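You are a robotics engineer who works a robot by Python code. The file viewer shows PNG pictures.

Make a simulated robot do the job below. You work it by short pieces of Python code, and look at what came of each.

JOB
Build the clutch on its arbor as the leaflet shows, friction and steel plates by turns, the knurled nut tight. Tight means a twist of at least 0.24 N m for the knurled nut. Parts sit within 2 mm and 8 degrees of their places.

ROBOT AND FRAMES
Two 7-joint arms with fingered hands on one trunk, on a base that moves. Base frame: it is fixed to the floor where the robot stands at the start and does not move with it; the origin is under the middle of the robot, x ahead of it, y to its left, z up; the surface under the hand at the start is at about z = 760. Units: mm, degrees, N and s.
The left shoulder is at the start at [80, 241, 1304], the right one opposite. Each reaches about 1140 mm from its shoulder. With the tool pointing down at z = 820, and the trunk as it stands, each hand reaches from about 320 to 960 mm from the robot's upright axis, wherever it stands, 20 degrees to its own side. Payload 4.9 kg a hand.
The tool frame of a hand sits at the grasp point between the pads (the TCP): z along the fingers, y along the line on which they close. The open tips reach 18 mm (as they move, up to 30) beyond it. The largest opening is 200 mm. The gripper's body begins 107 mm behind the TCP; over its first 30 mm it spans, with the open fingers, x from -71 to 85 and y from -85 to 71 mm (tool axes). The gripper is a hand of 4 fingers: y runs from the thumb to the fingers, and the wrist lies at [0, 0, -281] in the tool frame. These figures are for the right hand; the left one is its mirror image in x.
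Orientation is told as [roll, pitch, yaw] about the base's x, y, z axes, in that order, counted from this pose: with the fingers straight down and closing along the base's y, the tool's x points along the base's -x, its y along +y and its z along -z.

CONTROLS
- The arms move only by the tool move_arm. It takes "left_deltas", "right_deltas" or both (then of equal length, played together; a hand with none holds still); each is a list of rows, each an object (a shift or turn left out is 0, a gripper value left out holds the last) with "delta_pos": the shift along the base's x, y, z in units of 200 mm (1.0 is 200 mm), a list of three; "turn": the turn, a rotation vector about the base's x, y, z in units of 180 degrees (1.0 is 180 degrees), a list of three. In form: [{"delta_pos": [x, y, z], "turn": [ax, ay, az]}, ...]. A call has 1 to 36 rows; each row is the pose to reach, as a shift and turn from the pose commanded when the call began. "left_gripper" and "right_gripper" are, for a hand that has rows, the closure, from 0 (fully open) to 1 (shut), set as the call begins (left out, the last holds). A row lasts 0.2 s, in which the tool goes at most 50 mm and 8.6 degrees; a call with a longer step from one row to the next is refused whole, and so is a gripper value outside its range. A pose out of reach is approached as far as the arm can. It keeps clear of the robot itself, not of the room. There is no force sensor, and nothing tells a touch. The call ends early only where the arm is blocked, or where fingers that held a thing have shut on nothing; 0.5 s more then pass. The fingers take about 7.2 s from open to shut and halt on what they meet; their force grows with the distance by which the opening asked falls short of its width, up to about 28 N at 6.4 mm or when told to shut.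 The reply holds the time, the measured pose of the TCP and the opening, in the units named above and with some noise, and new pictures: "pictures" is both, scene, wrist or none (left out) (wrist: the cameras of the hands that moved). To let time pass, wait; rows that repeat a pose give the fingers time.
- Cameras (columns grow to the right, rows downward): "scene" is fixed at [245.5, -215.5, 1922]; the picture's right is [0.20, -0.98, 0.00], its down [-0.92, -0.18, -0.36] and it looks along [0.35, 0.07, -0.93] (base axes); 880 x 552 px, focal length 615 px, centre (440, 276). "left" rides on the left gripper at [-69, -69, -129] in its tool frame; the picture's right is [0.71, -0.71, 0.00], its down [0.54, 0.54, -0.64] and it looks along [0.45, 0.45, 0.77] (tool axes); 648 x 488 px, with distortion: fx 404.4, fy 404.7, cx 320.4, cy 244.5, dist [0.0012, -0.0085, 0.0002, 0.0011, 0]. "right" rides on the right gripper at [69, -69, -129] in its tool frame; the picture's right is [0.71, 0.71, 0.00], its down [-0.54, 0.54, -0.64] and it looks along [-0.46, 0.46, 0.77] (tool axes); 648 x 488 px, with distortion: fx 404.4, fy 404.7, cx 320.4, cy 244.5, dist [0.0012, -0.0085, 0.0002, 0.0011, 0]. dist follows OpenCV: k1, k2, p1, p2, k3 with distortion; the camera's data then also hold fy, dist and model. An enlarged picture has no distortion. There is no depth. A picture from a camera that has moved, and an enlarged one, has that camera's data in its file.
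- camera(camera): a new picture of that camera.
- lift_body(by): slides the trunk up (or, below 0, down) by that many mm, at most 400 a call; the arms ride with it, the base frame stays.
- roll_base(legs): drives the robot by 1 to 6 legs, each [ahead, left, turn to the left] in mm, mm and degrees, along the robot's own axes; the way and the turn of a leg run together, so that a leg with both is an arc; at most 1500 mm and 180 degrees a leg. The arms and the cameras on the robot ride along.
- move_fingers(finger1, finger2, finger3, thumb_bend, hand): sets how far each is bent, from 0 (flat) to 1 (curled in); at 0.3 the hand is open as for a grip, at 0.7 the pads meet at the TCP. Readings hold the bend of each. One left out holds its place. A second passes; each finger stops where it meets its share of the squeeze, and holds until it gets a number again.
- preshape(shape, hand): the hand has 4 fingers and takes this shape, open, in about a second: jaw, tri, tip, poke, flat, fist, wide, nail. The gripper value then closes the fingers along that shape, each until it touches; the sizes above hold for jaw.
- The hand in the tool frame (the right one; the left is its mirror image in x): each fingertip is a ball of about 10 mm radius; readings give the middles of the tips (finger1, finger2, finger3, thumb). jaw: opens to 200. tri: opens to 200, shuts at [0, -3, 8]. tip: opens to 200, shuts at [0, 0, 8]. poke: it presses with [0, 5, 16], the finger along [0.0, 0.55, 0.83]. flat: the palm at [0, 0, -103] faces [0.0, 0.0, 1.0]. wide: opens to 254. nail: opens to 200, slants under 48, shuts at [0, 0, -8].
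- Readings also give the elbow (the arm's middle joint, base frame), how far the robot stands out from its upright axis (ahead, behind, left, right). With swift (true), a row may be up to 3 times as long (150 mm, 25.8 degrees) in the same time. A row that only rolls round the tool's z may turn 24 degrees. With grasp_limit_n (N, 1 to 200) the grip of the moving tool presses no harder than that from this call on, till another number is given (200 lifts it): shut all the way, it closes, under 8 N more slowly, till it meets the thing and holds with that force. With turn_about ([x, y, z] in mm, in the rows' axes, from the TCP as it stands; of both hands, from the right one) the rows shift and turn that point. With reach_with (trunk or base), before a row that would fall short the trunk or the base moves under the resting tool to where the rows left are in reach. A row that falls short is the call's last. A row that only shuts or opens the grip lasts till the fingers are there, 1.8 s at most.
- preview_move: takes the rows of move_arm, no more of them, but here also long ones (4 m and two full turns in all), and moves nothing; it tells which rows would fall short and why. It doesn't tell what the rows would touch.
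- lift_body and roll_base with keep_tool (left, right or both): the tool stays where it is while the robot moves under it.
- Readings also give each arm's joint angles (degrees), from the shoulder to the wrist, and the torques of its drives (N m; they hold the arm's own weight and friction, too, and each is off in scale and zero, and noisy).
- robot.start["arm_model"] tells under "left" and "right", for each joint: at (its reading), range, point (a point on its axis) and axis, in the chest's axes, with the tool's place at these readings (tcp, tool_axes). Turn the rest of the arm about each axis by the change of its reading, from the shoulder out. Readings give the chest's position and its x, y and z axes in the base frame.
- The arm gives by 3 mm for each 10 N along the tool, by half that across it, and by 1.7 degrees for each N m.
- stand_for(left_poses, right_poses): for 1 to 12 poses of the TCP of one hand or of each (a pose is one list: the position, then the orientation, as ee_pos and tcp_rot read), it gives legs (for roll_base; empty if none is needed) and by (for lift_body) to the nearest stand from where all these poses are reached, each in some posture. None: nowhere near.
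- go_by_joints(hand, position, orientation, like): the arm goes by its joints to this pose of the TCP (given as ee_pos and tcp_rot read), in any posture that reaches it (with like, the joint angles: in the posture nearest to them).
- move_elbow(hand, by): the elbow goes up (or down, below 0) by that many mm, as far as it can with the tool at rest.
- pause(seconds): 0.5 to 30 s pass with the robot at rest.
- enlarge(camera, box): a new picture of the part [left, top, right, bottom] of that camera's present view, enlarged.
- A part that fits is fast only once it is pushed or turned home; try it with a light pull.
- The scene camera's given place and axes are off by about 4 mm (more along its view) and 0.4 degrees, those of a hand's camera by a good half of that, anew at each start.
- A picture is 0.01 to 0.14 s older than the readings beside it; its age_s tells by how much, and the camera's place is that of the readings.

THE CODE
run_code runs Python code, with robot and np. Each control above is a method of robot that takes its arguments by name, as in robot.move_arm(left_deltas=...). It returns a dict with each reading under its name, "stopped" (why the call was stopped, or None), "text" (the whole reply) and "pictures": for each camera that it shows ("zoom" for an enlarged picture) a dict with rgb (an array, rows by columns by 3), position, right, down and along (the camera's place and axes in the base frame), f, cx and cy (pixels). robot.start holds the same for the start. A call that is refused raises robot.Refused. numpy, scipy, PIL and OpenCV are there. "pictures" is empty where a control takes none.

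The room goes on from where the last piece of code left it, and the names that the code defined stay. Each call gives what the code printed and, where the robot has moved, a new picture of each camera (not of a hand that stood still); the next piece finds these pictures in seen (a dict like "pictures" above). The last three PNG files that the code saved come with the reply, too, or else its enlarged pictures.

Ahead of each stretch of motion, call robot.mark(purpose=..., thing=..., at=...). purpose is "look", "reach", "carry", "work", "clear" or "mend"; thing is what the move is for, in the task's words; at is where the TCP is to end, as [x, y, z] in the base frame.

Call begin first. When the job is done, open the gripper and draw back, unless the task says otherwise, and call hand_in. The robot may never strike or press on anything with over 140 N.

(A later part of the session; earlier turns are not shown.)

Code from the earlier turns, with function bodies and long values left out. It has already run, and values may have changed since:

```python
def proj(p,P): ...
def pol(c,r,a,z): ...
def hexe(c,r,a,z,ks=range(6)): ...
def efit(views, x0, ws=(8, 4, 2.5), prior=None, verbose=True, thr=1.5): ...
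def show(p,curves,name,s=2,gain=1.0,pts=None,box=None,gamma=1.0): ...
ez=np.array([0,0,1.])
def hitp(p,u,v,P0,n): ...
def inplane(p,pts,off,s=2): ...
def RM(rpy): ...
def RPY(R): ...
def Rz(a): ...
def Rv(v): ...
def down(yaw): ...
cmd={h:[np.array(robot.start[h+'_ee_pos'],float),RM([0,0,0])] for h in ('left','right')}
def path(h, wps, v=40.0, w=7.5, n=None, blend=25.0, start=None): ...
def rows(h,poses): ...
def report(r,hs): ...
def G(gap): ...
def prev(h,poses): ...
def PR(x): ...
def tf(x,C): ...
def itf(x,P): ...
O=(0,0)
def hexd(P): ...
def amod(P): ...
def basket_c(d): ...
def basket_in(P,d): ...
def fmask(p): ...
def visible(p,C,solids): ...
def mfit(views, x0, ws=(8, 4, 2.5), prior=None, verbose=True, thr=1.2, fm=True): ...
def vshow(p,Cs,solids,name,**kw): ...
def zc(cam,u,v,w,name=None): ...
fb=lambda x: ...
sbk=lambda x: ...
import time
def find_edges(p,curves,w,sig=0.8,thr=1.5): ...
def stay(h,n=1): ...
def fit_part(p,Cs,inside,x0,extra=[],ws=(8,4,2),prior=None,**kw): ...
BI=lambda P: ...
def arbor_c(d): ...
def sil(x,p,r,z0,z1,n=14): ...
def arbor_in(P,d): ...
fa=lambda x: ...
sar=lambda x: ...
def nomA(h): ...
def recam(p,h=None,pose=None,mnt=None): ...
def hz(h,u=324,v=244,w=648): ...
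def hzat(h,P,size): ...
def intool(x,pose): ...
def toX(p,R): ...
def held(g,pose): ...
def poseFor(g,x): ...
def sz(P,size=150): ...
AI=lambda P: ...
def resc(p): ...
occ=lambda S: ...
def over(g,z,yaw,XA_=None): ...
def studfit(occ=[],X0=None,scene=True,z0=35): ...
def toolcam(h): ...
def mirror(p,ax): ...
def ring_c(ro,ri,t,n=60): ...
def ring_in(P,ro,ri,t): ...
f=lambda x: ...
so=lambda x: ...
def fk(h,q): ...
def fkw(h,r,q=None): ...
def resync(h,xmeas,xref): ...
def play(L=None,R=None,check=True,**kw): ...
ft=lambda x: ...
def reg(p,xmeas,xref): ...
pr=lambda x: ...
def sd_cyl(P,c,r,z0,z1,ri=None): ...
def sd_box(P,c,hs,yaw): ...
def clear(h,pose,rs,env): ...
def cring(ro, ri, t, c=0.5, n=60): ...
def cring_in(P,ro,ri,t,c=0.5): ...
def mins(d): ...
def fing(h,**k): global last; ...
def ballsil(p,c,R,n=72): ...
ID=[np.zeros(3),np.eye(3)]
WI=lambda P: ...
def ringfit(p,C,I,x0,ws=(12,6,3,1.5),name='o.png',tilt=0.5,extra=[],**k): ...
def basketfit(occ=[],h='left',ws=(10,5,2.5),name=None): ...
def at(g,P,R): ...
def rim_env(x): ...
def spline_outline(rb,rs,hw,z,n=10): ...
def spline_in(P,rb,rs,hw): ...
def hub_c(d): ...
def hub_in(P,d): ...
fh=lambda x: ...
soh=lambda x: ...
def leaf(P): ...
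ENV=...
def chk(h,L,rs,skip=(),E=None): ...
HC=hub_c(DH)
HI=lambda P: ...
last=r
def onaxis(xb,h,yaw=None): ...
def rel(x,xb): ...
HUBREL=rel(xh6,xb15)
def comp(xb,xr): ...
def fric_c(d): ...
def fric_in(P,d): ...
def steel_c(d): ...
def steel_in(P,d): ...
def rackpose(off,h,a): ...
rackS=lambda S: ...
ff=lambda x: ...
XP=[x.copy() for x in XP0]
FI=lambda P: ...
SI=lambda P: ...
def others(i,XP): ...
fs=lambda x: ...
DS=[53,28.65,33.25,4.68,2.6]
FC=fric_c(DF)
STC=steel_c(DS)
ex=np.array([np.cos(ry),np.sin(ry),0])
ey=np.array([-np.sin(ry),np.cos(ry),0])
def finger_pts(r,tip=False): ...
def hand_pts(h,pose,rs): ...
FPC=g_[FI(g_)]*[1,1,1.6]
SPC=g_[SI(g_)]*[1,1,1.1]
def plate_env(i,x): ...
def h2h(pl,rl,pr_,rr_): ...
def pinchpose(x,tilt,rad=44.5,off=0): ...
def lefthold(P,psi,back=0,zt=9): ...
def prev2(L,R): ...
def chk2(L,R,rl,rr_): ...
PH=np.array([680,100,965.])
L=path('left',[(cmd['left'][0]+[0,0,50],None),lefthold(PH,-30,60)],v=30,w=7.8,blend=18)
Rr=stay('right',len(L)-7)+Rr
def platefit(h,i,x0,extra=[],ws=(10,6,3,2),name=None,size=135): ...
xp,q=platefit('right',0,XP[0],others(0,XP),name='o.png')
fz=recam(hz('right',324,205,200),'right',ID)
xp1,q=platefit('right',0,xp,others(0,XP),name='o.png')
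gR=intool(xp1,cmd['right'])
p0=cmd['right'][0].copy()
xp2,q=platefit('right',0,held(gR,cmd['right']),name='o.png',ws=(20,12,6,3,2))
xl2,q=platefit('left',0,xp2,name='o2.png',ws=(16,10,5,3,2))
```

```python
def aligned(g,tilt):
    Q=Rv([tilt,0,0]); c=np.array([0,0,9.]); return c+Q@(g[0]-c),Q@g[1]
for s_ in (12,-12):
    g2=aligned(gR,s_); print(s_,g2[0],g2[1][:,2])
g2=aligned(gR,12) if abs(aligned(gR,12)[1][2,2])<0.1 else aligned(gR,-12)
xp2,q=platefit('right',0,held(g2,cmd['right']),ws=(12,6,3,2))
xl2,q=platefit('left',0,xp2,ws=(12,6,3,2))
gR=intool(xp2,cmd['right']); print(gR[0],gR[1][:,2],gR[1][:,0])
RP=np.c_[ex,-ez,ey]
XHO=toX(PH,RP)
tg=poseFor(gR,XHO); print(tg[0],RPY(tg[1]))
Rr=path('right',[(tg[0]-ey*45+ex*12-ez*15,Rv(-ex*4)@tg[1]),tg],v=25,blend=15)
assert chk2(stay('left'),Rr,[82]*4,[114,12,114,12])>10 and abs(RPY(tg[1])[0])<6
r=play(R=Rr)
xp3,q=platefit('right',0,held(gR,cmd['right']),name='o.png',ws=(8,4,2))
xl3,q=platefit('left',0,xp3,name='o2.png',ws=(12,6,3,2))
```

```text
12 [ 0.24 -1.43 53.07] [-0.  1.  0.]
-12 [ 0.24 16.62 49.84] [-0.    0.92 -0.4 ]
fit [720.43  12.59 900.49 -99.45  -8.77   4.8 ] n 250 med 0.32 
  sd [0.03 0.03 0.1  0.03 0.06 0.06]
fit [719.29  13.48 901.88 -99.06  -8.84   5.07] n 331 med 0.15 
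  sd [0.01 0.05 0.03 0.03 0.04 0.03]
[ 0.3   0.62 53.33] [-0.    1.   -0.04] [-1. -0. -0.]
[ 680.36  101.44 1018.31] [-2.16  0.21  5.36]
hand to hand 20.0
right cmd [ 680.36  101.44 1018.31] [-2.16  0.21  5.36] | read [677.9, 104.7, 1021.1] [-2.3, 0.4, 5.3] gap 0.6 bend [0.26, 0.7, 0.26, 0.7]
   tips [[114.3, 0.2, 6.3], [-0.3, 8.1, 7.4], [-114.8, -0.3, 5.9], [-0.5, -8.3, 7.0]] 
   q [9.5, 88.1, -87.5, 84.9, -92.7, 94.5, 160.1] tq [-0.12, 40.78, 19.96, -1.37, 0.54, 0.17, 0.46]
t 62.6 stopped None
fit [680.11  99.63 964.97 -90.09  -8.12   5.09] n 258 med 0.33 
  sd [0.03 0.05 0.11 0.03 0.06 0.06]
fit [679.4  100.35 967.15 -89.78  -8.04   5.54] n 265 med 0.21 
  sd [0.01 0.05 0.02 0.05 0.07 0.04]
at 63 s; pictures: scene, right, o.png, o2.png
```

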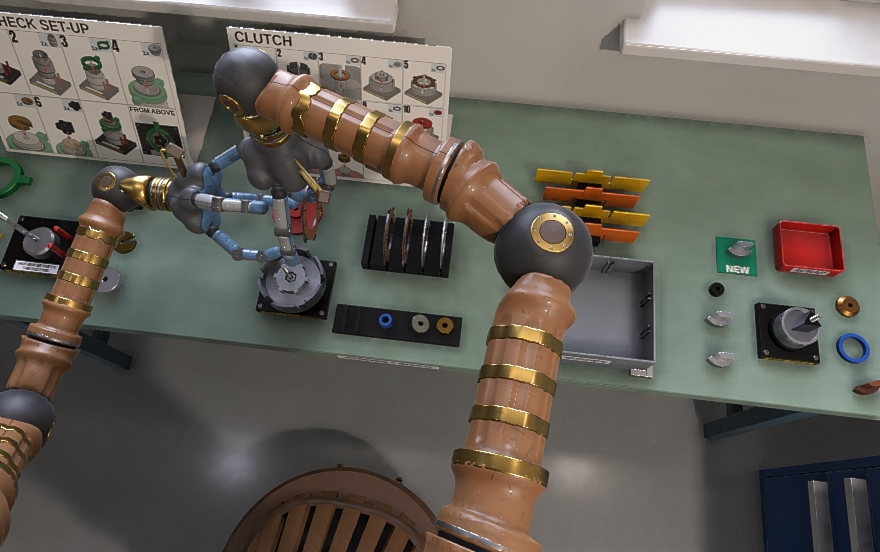

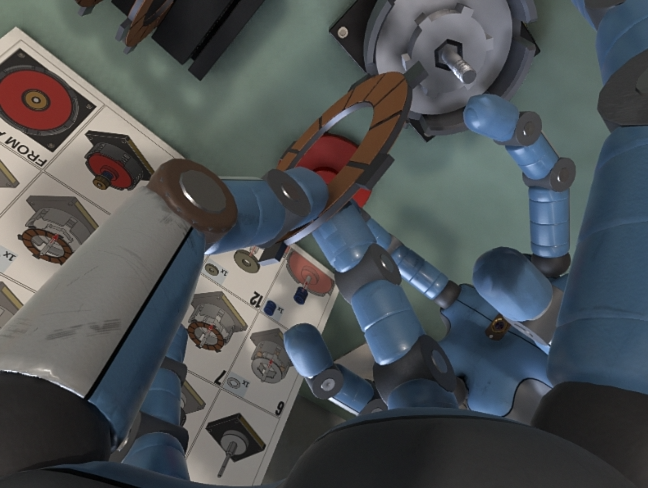

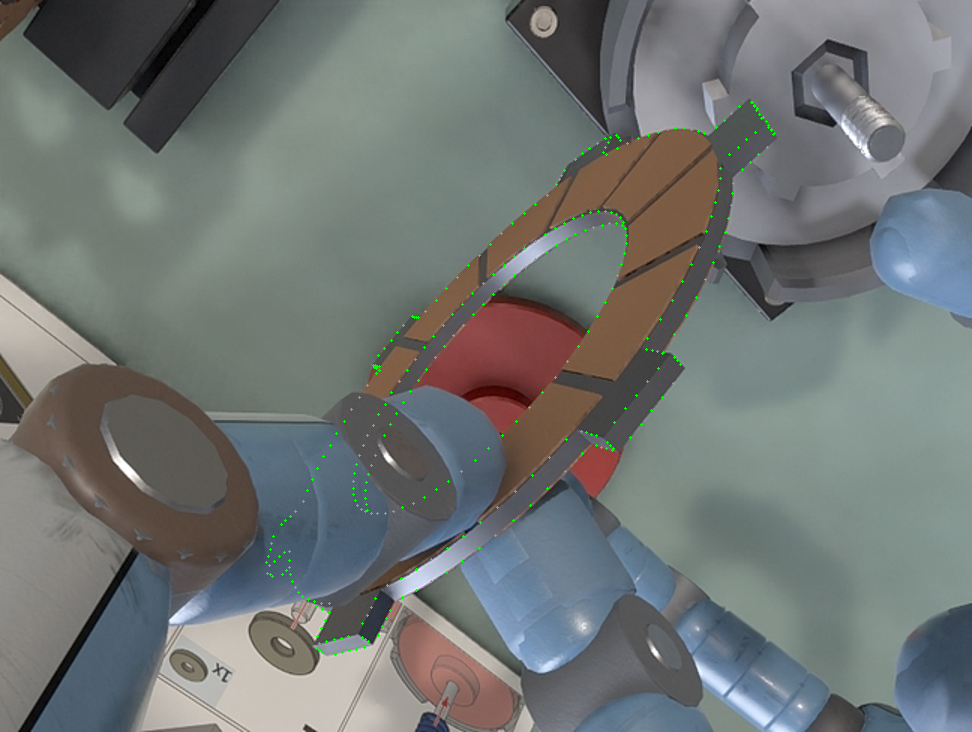

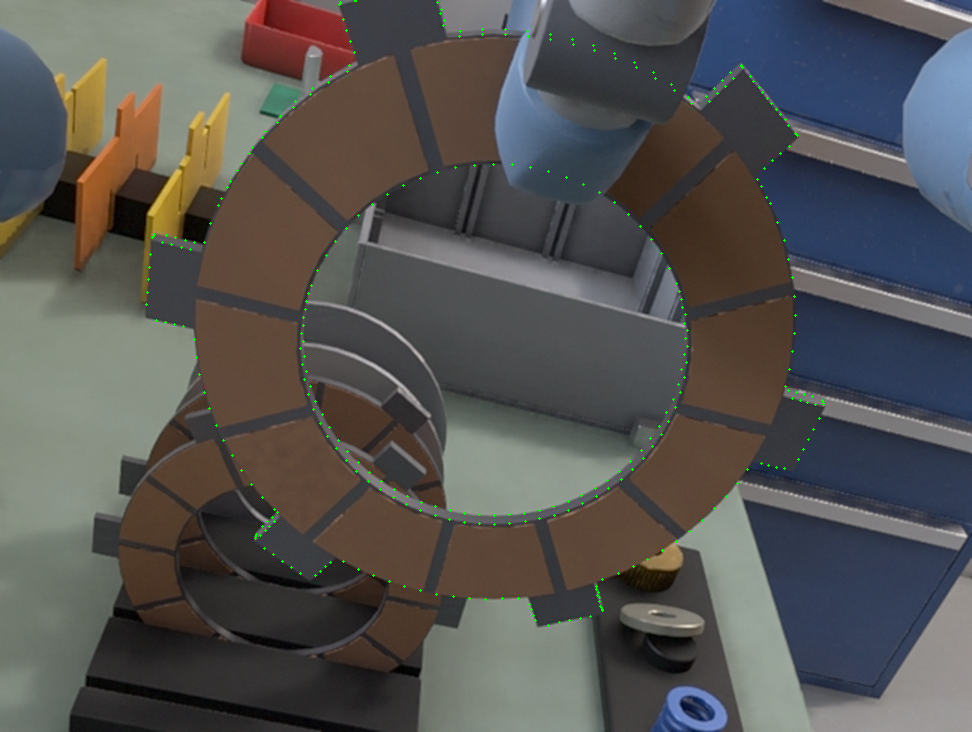

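```python
def lefttake(x,ang,zt=9.8,back=0,pair='thumb'):
    # the thumb (or finger1) sits at plate angle ang; tool z against the plate's normal
    M=PR(x); d=M@pol(O,1,ang,0); z=-M[:,2]
    if pair=='thumb': y=-d; xx=np.cross(y,z)
    else: xx=-d; y=np.cross(z,xx)
    R=np.c_[xx,y,z]; return np.array(x[:3])-R@[-0.9,-0.4,zt+back],R
tl=lefttake(xl3,-120); print(tl[0],RPY(tl[1]))
L=path('left',[lefttake(xl3,-120,back=25),tl],v=18,blend=5)
assert chk2(L,stay('right'),[82]*4,[114,12,114,12])>8
chk('left',L,[82]*4); chk('left',L,[82]*4,E={'plate':plate_env(0,xl3)})
robot.mark(purpose='reach',thing='first friction plate',at=[float(a) for a in tl[0]])
r=play(L=L,grasp_limit_n=14)
xl4,q=platefit('left',0,xl3,ws=(8,4,2),size=140); g=intool(xl4,cmd['left']); print('in left tool',g[0],g[1][:,2])
if np.linalg.norm(g[0]-[-0.9,-0.4,9.8])<2.0:
    r=fing('left',finger2=0.5,thumb_bend=0.5)
    xl5,q=platefit('left',0,xl4,ws=(8,4,2),size=140,name='o.png'); g=intool(xl5,cmd['left']); print('in left tool',g[0],g[1][:,2])
    show(hz('right',360,170,330),[],'o2.png',s=1.5,gamma=.8)
```

```text
[677.95 110.06 966.33] [-90.16 -29.58   5.2 ]
hand to hand 15.9
clear {'stud': 26.4, 'rack': 57.7}
clear {'plate': 9.3}
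left cmd [677.95 110.06 966.33] [-90.16 -29.58   5.2 ] | read [677.2, 111.2, 967.5] [-90.1, -29.5, 5.4] gap 141.6 bend [0.41, 0.41, 0.41, 0.42]
   tips [[-81.0, -0.2, 7.6], [0.6, 81.2, 7.8], [81.8, 0.4, 8.6], [0.3, -80.9, 8.2]] 
   q [61.6, 33.3, -70.4, 88.7, 118.9, -73.8, 70.1] tq [-2.32, 20.99, 8.78, 12.85, 2.06, 0.28, 0.0]
t 64.1 stopped None
fit [679.22 101.25 967.82 -89.81  -8.03   5.34] n 290 med 0.24 
  sd [0.01 0.04 0.03 0.04 0.07 0.03]
in left tool [-1.14 -1.03  8.89] [ 0.  0. -1.]
left cmd [677.95 110.06 966.33] [-90.16 -29.58   5.2 ] | read [675.5, 110.5, 970.0] [-90.3, -29.8, 5.2] gap 88.2 bend [0.41, 0.44, 0.41, 0.49]
   tips [[-81.0, -0.2, 7.6], [-0.2, 75.7, 7.9], [81.8, 0.4, 8.6], [0.5, -63.8, 8.8]] 
   q [61.6, 33.2, -70.4, 88.9, 119.0, -73.9, 69.9] tq [-1.3, 19.47, 8.28, 11.07, 0.76, 0.78, 0.09]
t 65.2 stopped None
fit [680.06  96.07 964.64 -83.09  -9.45   5.81] n 134 med 0.72 
  sd [0.11 0.44 0.24 0.39 0.56 0.33]
in left tool [ 0.11  1.92 14.12] [-0.04 -0.11 -0.99]
at 65 s; pictures: scene, left, o.png, o2.png
```

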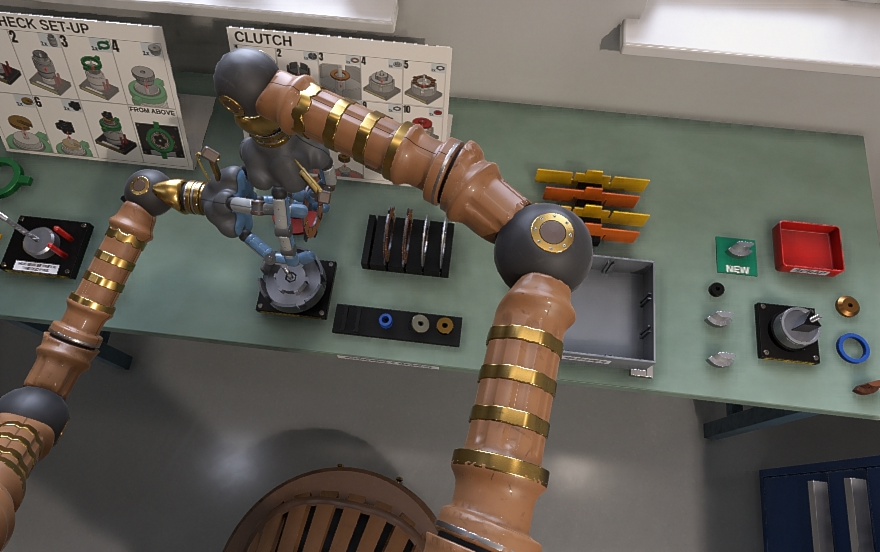

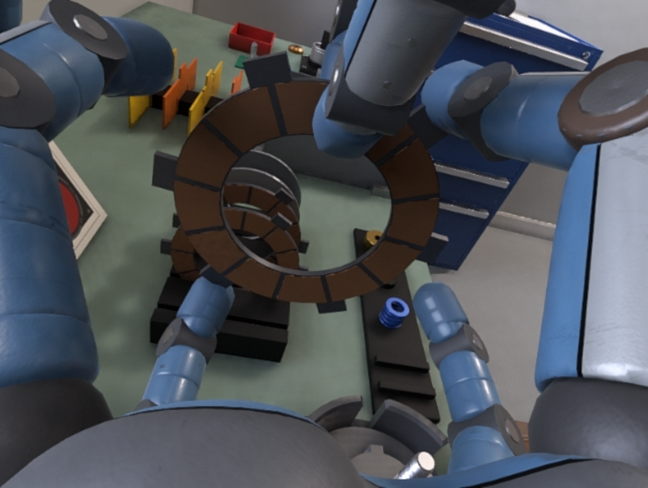

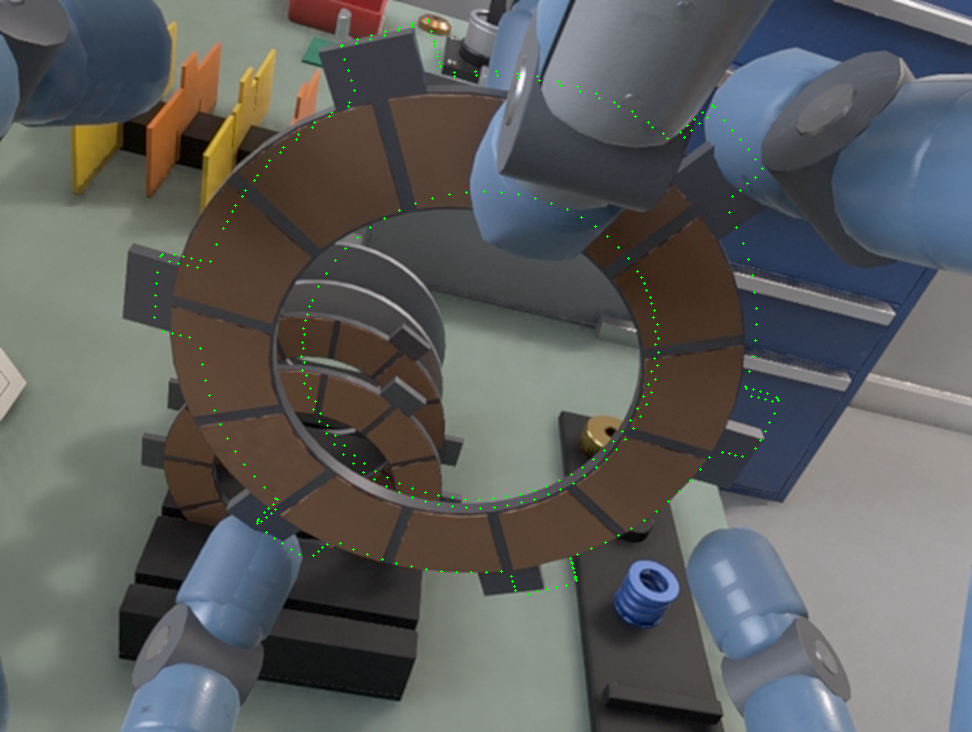

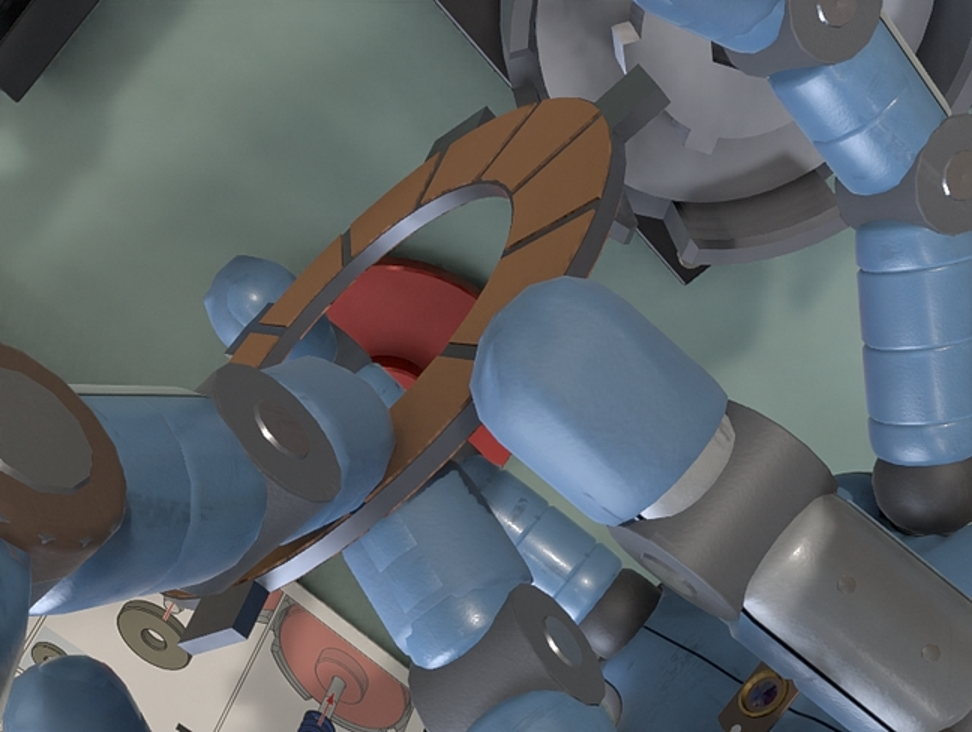

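```python
def score(q,Cs,I,x,extra=[]):
    C=[tf(x,c) for c in Cs]; e=find_edges(q,C,1.5,thr=1.5); A=np.vstack(C)
    qq,n,ok=[np.concatenate([a[i] for a in e]) for i in range(3)]
    v=visible(q,A,[lambda S:I(itf(x,S))]+extra); d=abs(((proj(q,A)-qq)*n).sum(1))
    return float((np.exp(-d*d/0.5)*(ok&v)).sum()/max(1,v.sum()))
def robustfit(q,C,I,x0,extra=[],sp=3.,sr=3.,n=14,good=0.5,ws=(20,12,6,3,2)):
    rng=np.random.default_rng(0); best=(-1,None)
    for k in range(n):
        xi=np.array(x0,float) if k==0 else toX(x0[:3]+rng.normal(0,sp,3),Rv(rng.normal(0,sr,3))@PR(x0))
        try: x=fit_part(q,C,I,xi,extra=extra,ws=ws if k else (8,4,2),verbose=False)
        except Exception: continue
        s=score(q,C,I,x,extra)
        if s>best[0]: best=(s,x)
        if s>good: break
    x=fit_part(q,C,I,best[1],extra=extra,ws=(2,),verbose=False); print('fit',x,'score',round(best[0],2),'tries',k+1)
    return x,best[0]
def platefit(h,i,x0,extra=[],name=None,size=140,need=0.33,**k):
    C,I=(FC,FI) if i<3 else (STC,SI)
    q=hzat(h,x0[:3],size); x,s=robustfit(q,C,I,x0,extra,**k)
    if name or s<need: vshow(q,[tf(x,c) for c in C],[lambda S:I(itf(x,S))]+extra,name or 'bad.png',gamma=.7,s=1.5)
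    assert s>=need,'poor fit'
    return x,q
t0=time.time()
x0=toX(xl4[:3]+ex*4.5-ez*3,PR(xl4)@Rz(-4))
xl5,q=platefit('left',0,x0,name='o.png'); g=intool(xl5,cmd['left']); print('in left tool',g[0],g[1][:,2],time.time()-t0)
for t in (last['left_fingertips'][1],last['left_fingertips'][3]): print('ball in plate frame',Rz(-60)@g[1].T@(np.array(t)+[-.9,-.4,1.5]-g[0]))
```

```text
fit [684.29 101.89 964.12 -89.94  -5.75   0.38] score 0.71 tries 1
in left tool [-3.76  4.7   8.69] [-0.02  0.01 -1.  ] 2.370636224746704
ball in plate frame [70.29  7.19  0.1 ]
ball in plate frame [-68.95  -1.13  -2.53]
at 65 s; pictures: o.png
```

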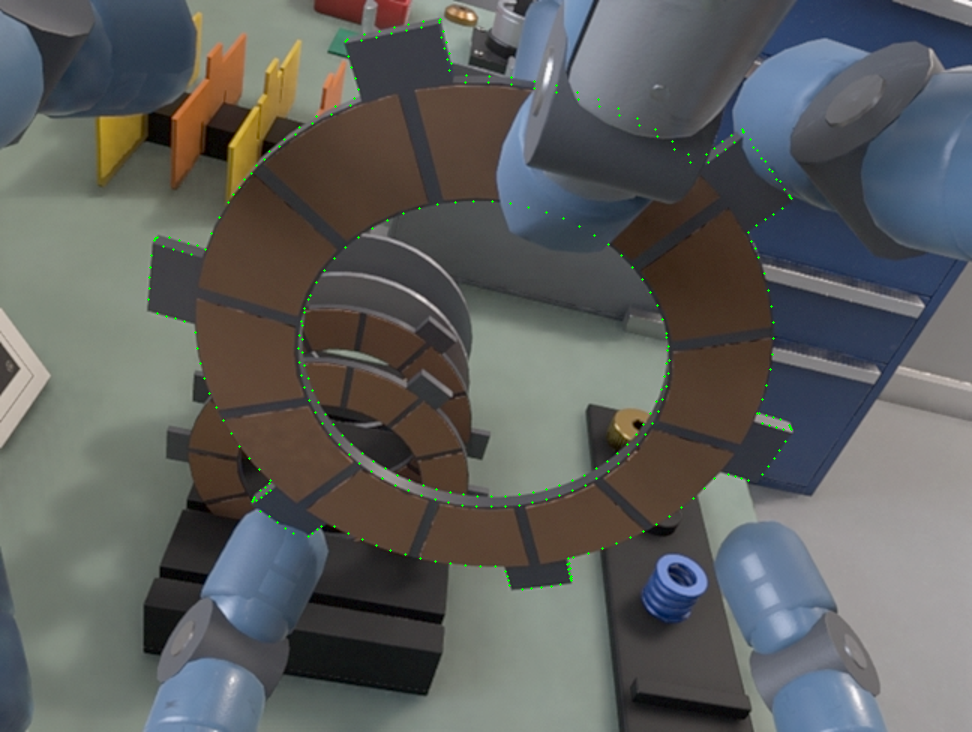

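```python
robot.mark(purpose='mend',thing='first friction plate',at=[682,111,965])
r=fing('left',finger2=0.42,thumb_bend=0.42)
xl6,q=platefit('left',0,xl5)
tl=lefttake(xl6,-120); print(tl[0],RPY(tl[1]))
L=path('left',[tl],v=4,w=3)
assert chk2(L,stay('right'),[81]*4,[114,12,114,12])>5
r=play(L=L)
xl7,q=platefit('left',0,xl6); g=intool(xl7,cmd['left']); print('in left tool',g[0],g[1][:,2])
def balls(g,ang):
    for t in (last['left_fingertips'][1],last['left_fingertips'][3]): print('ball in plate frame',Rz(-ang)@g[1].T@(np.array(t)+[-.9,-.4,1.5]-g[0]))
balls(g,60)
```

```text
left cmd [677.95 110.06 966.33] [-90.16 -29.58   5.2 ] | read [675.5, 111.0, 969.2] [-90.3, -29.6, 5.4] gap 99.5 bend [0.41, 0.42, 0.41, 0.42]
   tips [[-81.0, -0.2, 7.6], [-0.7, 80.2, 7.6], [81.8, 0.4, 8.6], [0.4, -81.5, 7.8]] 
   q [61.6, 33.3, -70.4, 88.7, 119.0, -73.8, 70.0] tq [-1.88, 20.51, 8.19, 13.15, 1.99, 0.35, 0.11]
t 66.1 stopped None
fit [679.08 101.27 966.96 -90.13  -7.62   3.41] score 0.55 tries 2
[677.7  110.98 966.07] [-90.53 -31.42   5.11]
hand to hand 17.9
left cmd [677.7  110.98 966.07] [-90.53 -31.42   5.11] | read [675.7, 113.5, 968.9] [-90.9, -31.4, 5.1] gap 98.7 bend [0.41, 0.42, 0.41, 0.41]
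   tips [[-81.0, -0.2, 7.6], [-0.7, 80.2, 7.6], [81.8, 0.4, 8.6], [0.0, -79.9, 8.6]] 
   q [61.1, 33.1, -69.8, 88.0, 119.4, -74.7, 67.7] tq [-2.78, 20.48, 8.09, 12.97, 2.02, 0.24, 0.11]
t 66.8 stopped None
fit [679.43 101.08 967.41 -90.08  -7.92   5.35] score 0.7 tries 1
in left tool [-1.42 -0.61 10.02] [ 0. -0. -1.]
ball in plate frame [80.37 -2.63  0.76]
ball in plate frame [-79.63   2.95   0.08]
at 67 s; pictures: scene, left, 187_zoom.png, 190_zoom.png
```

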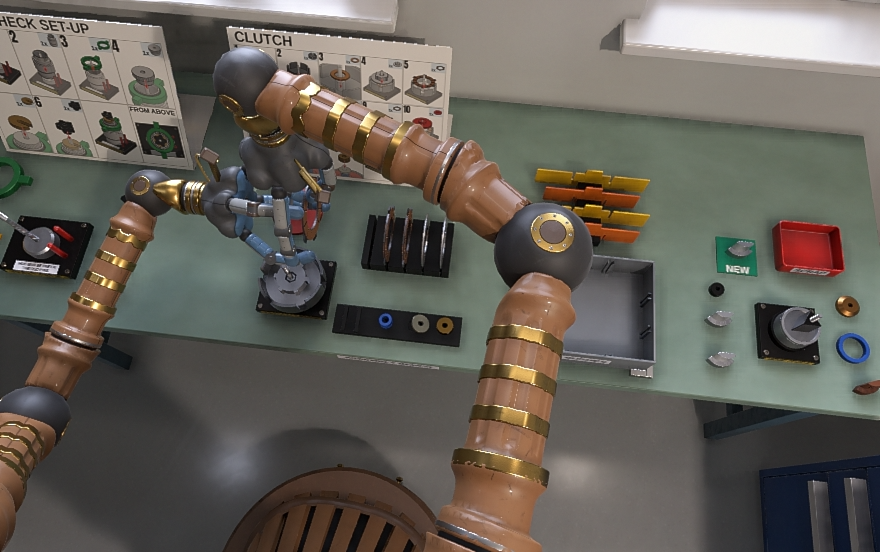

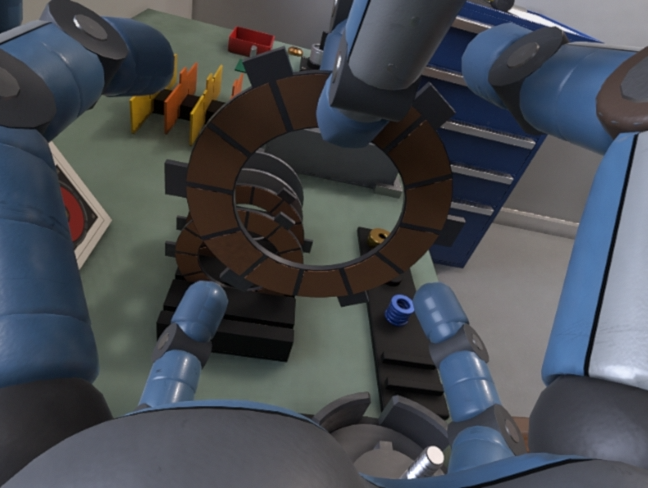

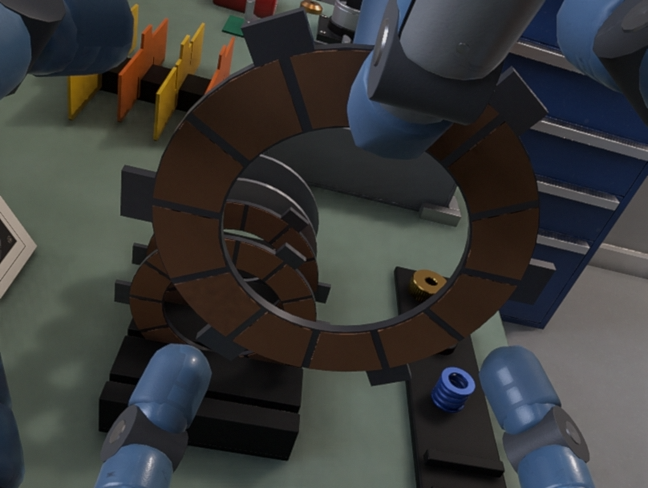

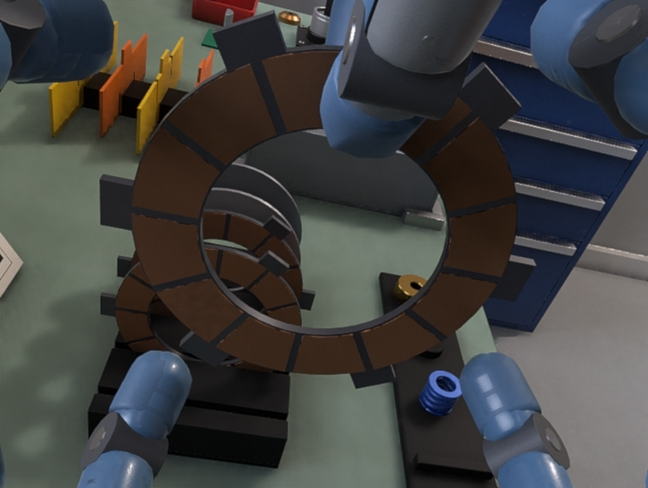

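```python
def B(r): return 0.3+(110-r)/250.
r=fing('left',finger1=B(60.5),finger2=B(68.3),finger3=B(60.5),thumb_bend=B(68.3))
xl8,q=platefit('left',0,xl7,name='o.png'); g=intool(xl8,cmd['left']); print('in left tool',g[0],g[1][:,2])
def balls(g,ang):
    for t in last['left_fingertips']: print('ball in plate frame',Rz(-ang)@g[1].T@(np.array(t)+[-.9,-.4,1.5]-g[0]))
balls(g,60)
```

```text
left cmd [677.7  110.98 966.07] [-90.53 -31.42   5.11] | read [675.7, 113.8, 969.0] [-90.9, -31.4, 5.1] gap 78.5 bend [0.49, 0.46, 0.49, 0.46]
   tips [[-63.1, 0.1, 8.5], [0.9, 70.3, 8.1], [62.7, 0.1, 8.1], [0.0, -68.9, 8.4]] 
   q [61.1, 33.2, -69.8, 88.0, 119.4, -74.7, 67.7] tq [-2.11, 19.86, 7.37, 12.35, 1.74, 0.24, 0.04]
t 68.0 stopped None
fit [679.71 101.05 966.84 -89.65  -8.1    5.16] score 0.68 tries 1
in left tool [-1.36  0.02 10.07] [ 0.   -0.01 -1.  ]
ball in plate frame [ -1.88 -62.61   0.02]
ball in plate frame [69.89 -0.38 -0.19]
ball in plate frame [ 1.25 63.15  0.53]
ball in plate frame [-69.28   2.18   0.84]
at 68 s; pictures: scene, left, o.png
```

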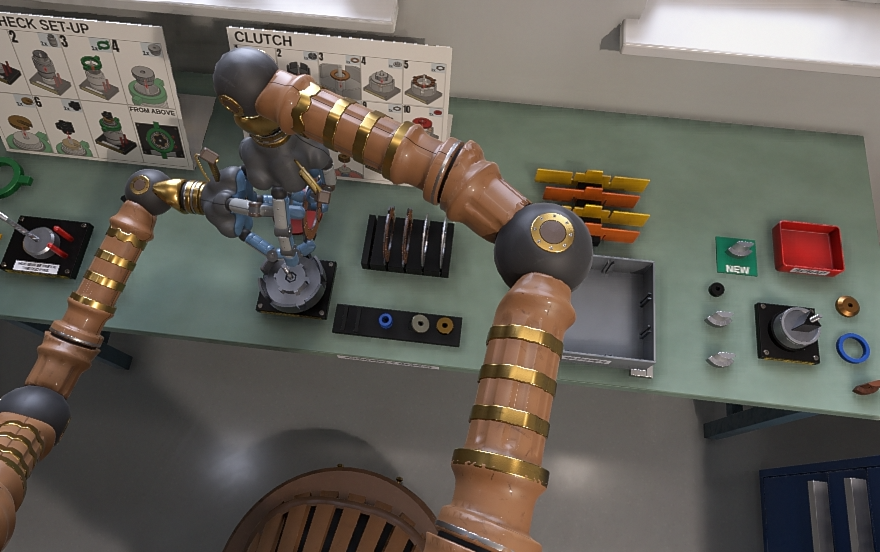

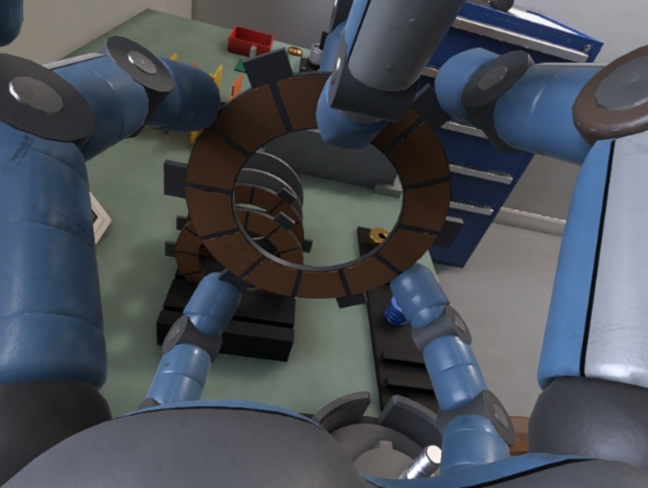

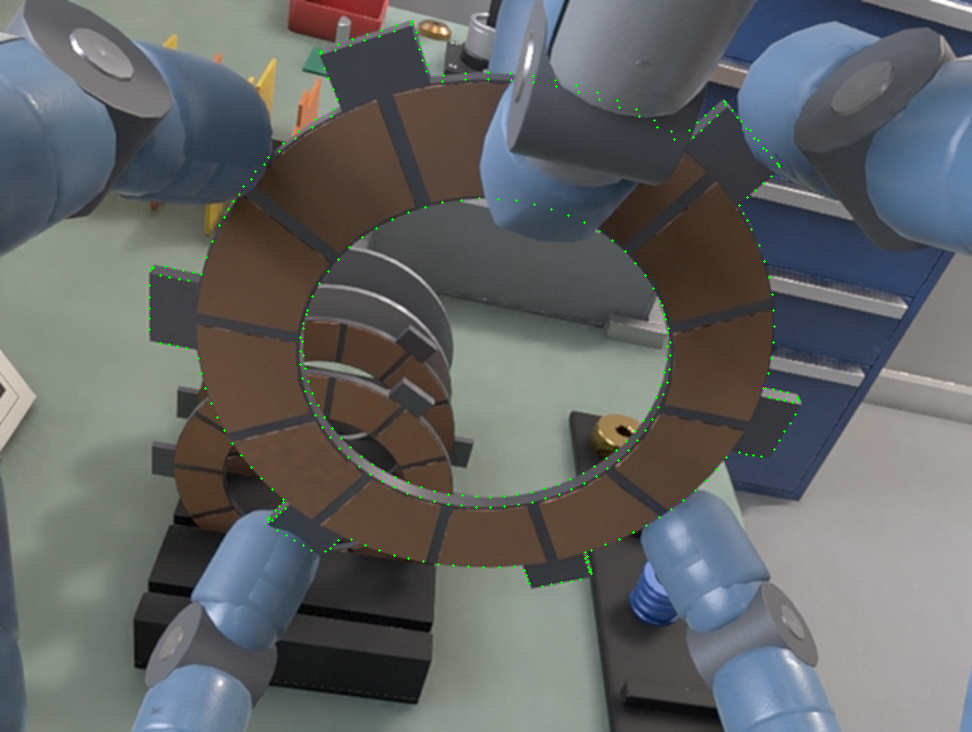

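```python
robot.mark(purpose='clear',thing='first friction plate',at=[float(a) for a in cmd['right'][0]+[0,0,32]])
p0=cmd['right'][0].copy()
Rr=[(p0+[0,0,d],cmd['right'][1]) for d in (0,0,0,1,6,16,27,33)]
assert chk2(stay('left'),Rr,[64,72,64,72],[114,17,114,17])>5 and chk2(stay('left'),Rr,[64,72,64,72],[146,17,146,17])>5
r=play(R=Rr,rg=G(13))
xl9,q=platefit('left',0,xl8); gL=intool(xl9,cmd['left']); print('in left tool',gL[0],gL[1][:,2])
assert np.linalg.norm(gL[0]-g[0])<2
XBL=np.array([596.6,149.5,788.0,0.3,-0.33,34.9])
def plate_clear(i,g,L,Rr,rr_):
    n=max(len(L),len(Rr)); L=L+[L[-1]]*(n-len(L)); Rr=Rr+[Rr[-1]]*(n-len(Rr)); m={}
    for a,b in zip(L,Rr):
        x=held(g,a); P=tf(x,(FPC if i<3 else SPC)[::5])
        d={k:ENV[k](P).min() for k in ('stud','basket','rack')}; d['right']=min(clear('right',b,rr_,{'p':plate_env(i,x)})['p'])
        for k in d: m[k]=round(float(min(m.get(k,999),d[k])),1)
    print('plate clear',m); return min(m.values())
tg=poseFor(gL,onaxis(XBL,112,-25.1)); tg2=poseFor(gL,onaxis(XBL,52,-25.1)); print(RPY(tg[1]))
Rr=path('right',[([715,-40,1010],down(5.2)),pinchpose(XP[4],-12,110),pinchpose(XP[4],-12,72)],v=32,blend=15)
L=stay('left',2)+path('left',[(tg[0]+[0,0,14],tg[1]),tg2],v=22,w=7.5,blend=15)
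assert chk2(L,Rr,[64,72,64,72],[146,17,146,17])>8 and chk('left',L,[64,72,64,72])>1 and plate_clear(0,gL,L,Rr,[146,17,146,17])>5 and chk('right',Rr,[146,17,146,17],skip=['rack'])>10
robot.mark(purpose='carry',thing='first friction plate',at=[597,150,812])
r=play(L=L,R=Rr)
def stack_occ(xb): return [lambda S:AI(itf(xb,S)),lambda S:BI(itf(xb,S)),lambda S:HI(itf(comp(xb,HUBREL),S))]
xl10,q=platefit('left',0,held(gL,cmd['left']),stack_occ(XBL)); gL=intool(xl10,cmd['left']); print('in left tool',gL[0],gL[1][:,2])
XB=XBL.copy()
xb,_=basketfit([lambda S:FI(itf(xl10,S))]+stack_occ(XBL)[2:],name='o.png'); print(rel(xl10,xb))
```

```text
hand to hand 21.0
hand to hand 21.0
right cmd [ 680.36  101.44 1051.31] [-2.16  0.21  5.36] | read [676.1, 105.3, 1054.3] [-2.3, 0.4, 5.3] gap 12.7 bend [0.0, 0.68, 0.0, 0.67]
   tips [[139.9, -0.4, -7.7], [0.6, 16.4, 7.7], [-140.0, -0.2, -8.2], [-0.1, -15.6, 8.1]] 
   q [9.4, 90.3, -85.9, 84.7, -90.7, 96.3, 160.0] tq [0.49, 41.81, 19.05, -2.82, 0.6, 0.25, 0.42]
t 71.0 stopped None
fit [679.04 101.1  966.58 -90.12  -8.09   5.26] score 0.73 tries 1
in left tool [-0.66 -0.1   9.97] [ 0. -0. -1.]
[  0.31   0.33 -56.64]
hand to hand 21.7
clear {'basket': 3.3, 'stud': 20.2, 'base': 55.0, 'rack': 34.8}
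plate clear {'stud': 24.1, 'basket': 11.2, 'rack': 71.1, 'right': 7.5}
clear {'leaf': 28.4}
left cmd [596.01 149.76 849.97] [  0.31   0.33 -56.64] | read [594.6, 152.6, 850.3] [0.1, 0.0, -56.6] gap 78.3 bend [0.49, 0.46, 0.49, 0.46]
   tips [[-61.9, 0.3, 7.6], [0.9, 70.3, 8.1], [62.7, 0.1, 8.1], [0.3, -70.5, 8.2]] 
   q [47.1, 70.2, -98.4, 113.4, 68.2, -90.4, 100.9] tq [-2.04, 24.42, 13.37, 6.19, -0.05, 0.1, -0.06]
right cmd [ 732.48 -123.66  894.63] [12.   0.   5.2] | read [730.2, -120.4, 895.9] [11.8, 0.2, 5.2] gap 12.7 bend [0.0, 0.68, 0.0, 0.67]
   tips [[139.9, -0.4, -7.7], [0.6, 16.4, 7.7], [-140.0, -0.2, -8.2], [-0.1, -15.6, 8.1]] 
   q [38.7, 75.2, -90.6, 90.5, -96.7, 80.9, 136.0] tq [0.33, 38.28, 20.26, 1.23, 0.84, -0.2, 0.47]
t 76.1 stopped None
fit [596.23 149.08 839.85   0.23  -0.32 -25.05] score 0.66 tries 1
in left tool [-0.75 -0.24 10.12] [ 0.01 -0.   -1.  ]
fit [597.28 148.99 788.01   0.42  -0.22  35.03] n 145 med 0.15 
  sd [0.02 0.02 0.05 0.03 0.04 0.02]
[ -0.43   0.87  51.84  -0.21   0.03 -60.08]
at 76 s; pictures: scene, right, left, o.png
```

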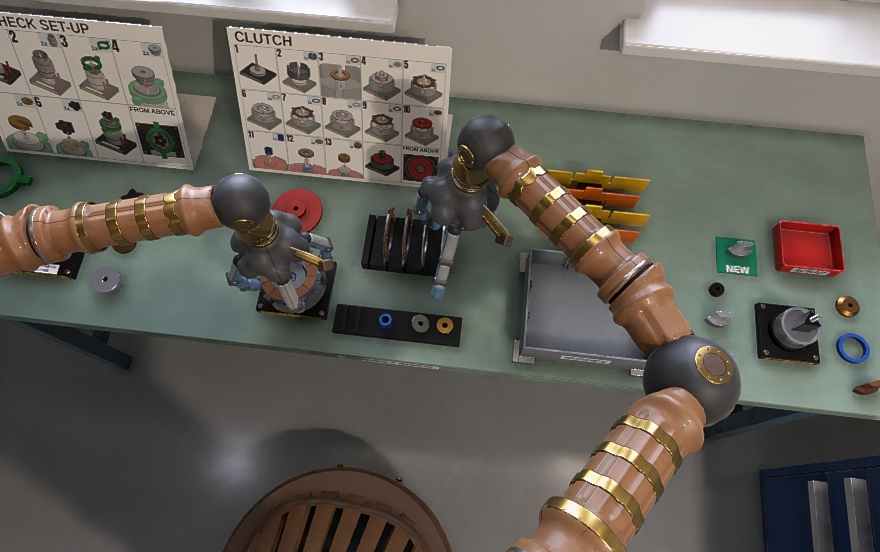

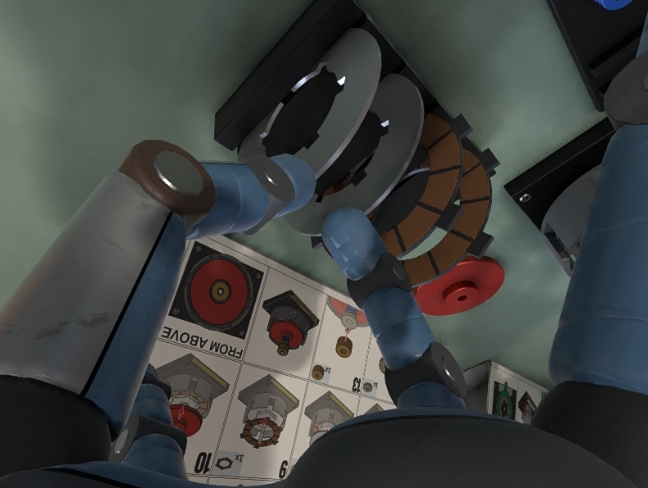

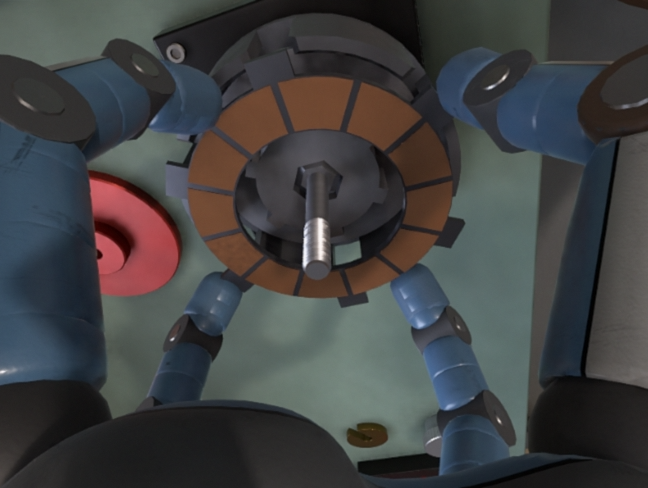

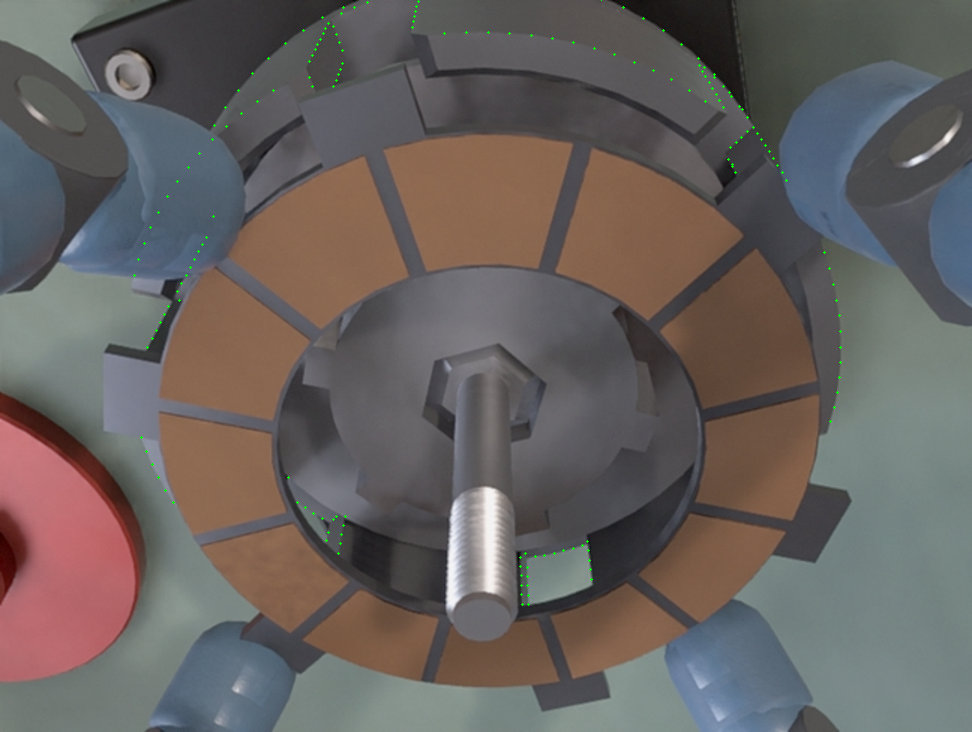

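```python
r=fing('left',finger1=B(79),finger3=B(79))
xl11,q=platefit('left',0,xl10,stack_occ(xb)); gL=intool(xl11,cmd['left']); print('in left tool',gL[0],gL[1][:,2])
xb,_=basketfit([lambda S:FI(itf(xl11,S))]+stack_occ(xb)[2:],name='o.png'); print(rel(xl11,xb))
```

```text
left cmd [596.01 149.76 849.97] [  0.31   0.33 -56.64] | read [594.6, 152.5, 850.5] [0.1, 0.0, -56.6] gap 90.8 bend [0.42, 0.46, 0.42, 0.46]
   tips [[-80.2, 0.3, 7.8], [-0.1, 69.6, 8.5], [79.1, 0.0, 8.2], [0.1, -69.2, 8.1]] 
   q [47.0, 70.2, -98.4, 113.4, 68.3, -90.4, 101.0] tq [-1.83, 24.64, 13.01, 6.41, -0.01, 0.04, 0.05]
t 77.2 stopped None
fit [601.43 151.39 835.81  -6.24   5.01 -18.91] score 0.17 tries 14
Traceback (most recent call last):
  File "code62", line 3, in <module>
    xl11,q=platefit('left',0,xl10,stack_occ(xb)); gL=intool(xl11,cmd['left']); print('in left tool',gL[0],gL[1][:,2])
           ~~~~~~~~^^^^^^^^^^^^^^^^^^^^^^^^^^^^^
  File "code58", line 22, in platefit
    assert s>=need,'poor fit'
           ^^^^^^^
AssertionError: poor fit
at 77 s; pictures: scene, left, bad.png
```

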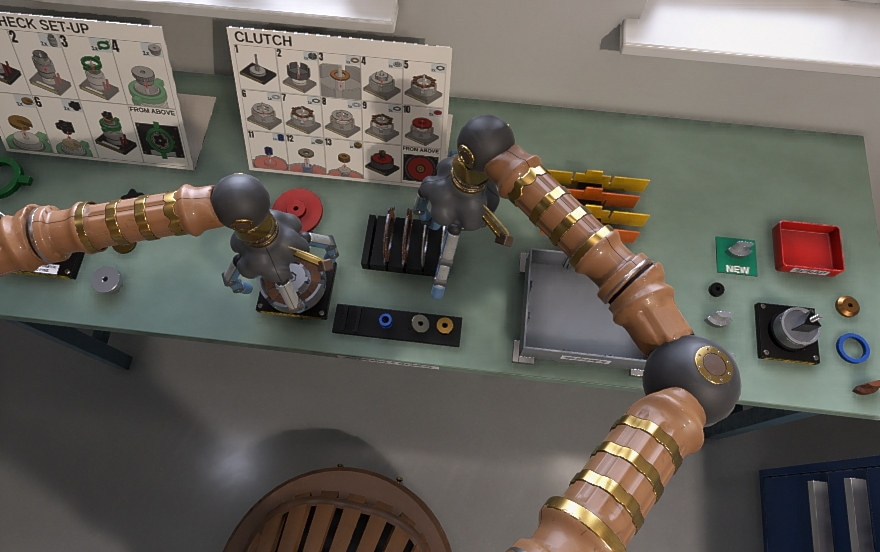

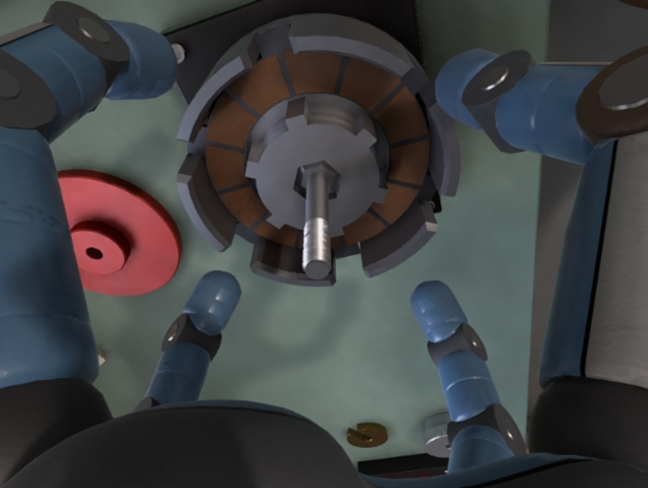

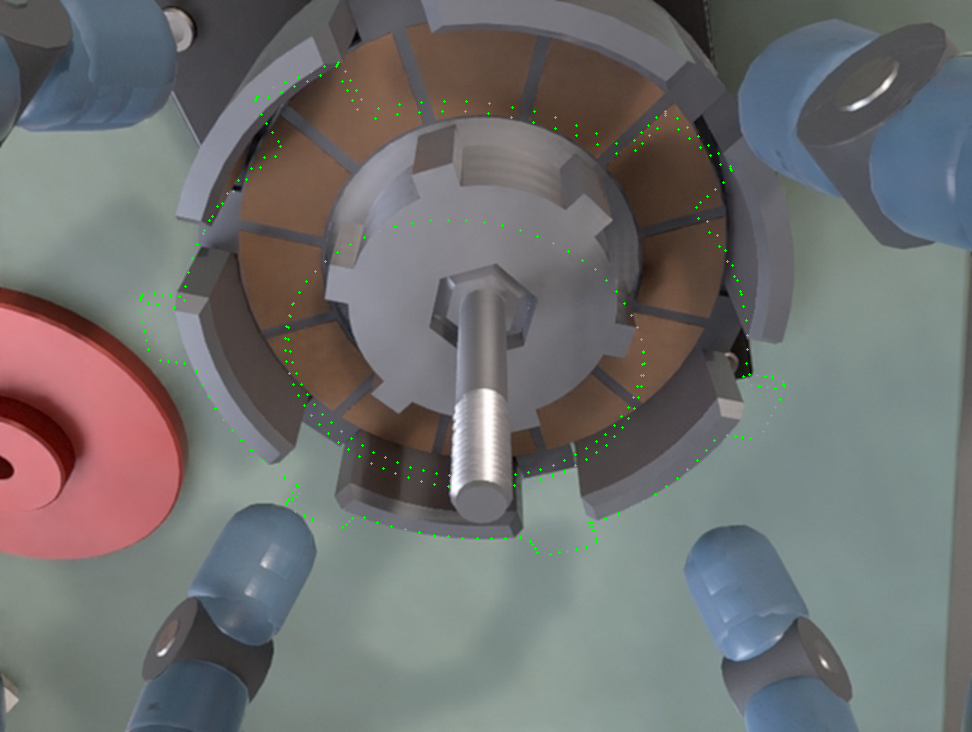

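```python
xb,_=basketfit(stack_occ(xb)[2:]+[lambda S:FI(itf(onaxis(xb,14.1),S))])
xf1,q=platefit('left',0,onaxis(xb,14.1),stack_occ(xb),name='o.png'); print('F1 in basket',rel(xf1,xb))
xh7=fit_part(q,HC,HI,comp(xb,HUBREL),extra=stack_occ(xb)[:2]+[lambda S:FI(itf(xf1,S))],ws=(5,2.5)); print('hub',rel(xh7,xb))
xs,q=platefit('right',4,XP[4],[rackS],name='o2.png',size=120)
x=mfit([(q,fs,lambda x:[lambda S:steel_in(itf(x,S),x[6:]),rackS])],[*xs,*DS],ws=(3,2),prior=lambda x:[(x[6]-53)*100])
for t in (-8,-12):
    print(t,clear('right',pinchpose(xs,t,44,0.6),[146,16,146,16],{'own':plate_env(4,xs),'nb':plate_env(3,XP[3]+np.r_[xs[:3]-XP[4][:3],0,0,0]),'leaf':leaf}))
```

```text
fit [597.33 149.12 787.78   0.47  -0.22  35.06] n 245 med 0.13 
  sd [0.01 0.02 0.03 0.03 0.03 0.01]
fit [597.62 149.74 801.45   0.51  -0.21  35.07] score 0.72 tries 1
F1 in basket [ 0.7   0.4  13.67  0.04 -0.02  0.01]
fit [597.46 149.64 795.87   0.56  -0.32  35.04] n 273 med 0.12 
  sd [0.02 0.04 0.05 0.05 0.05 0.03]
hub [ 0.46  0.38  8.09  0.02 -0.13 -0.02]
fit [ 732.9  -122.87  813.54  -89.74   -7.69  -35.45] score 0.64 tries 1
fit [ 732.88 -122.9   813.58  -89.76   -7.68  -35.47   53.     28.61   33.18    4.65    2.61] n 185 med 0.1 
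  sd [0.02 0.05 0.1  0.03 0.03 0.05 0.   0.02 0.03 0.02 0.02]
-8 {'own': [85.1, 4.6, 84.4, 3.5, 100.1], 'nb': [92.0, 1.0, 91.2, 39.5, 109.4], 'leaf': [229.5, 155.1, 20.1, 153.9, 135.8]}
-12 {'own': [85.0, 4.4, 84.2, 3.3, 100.1], 'nb': [93.5, 2.7, 92.8, 39.3, 111.8], 'leaf': [229.0, 155.4, 20.1, 153.6, 134.6]}
at 77 s; pictures: o.png, o2.png
```

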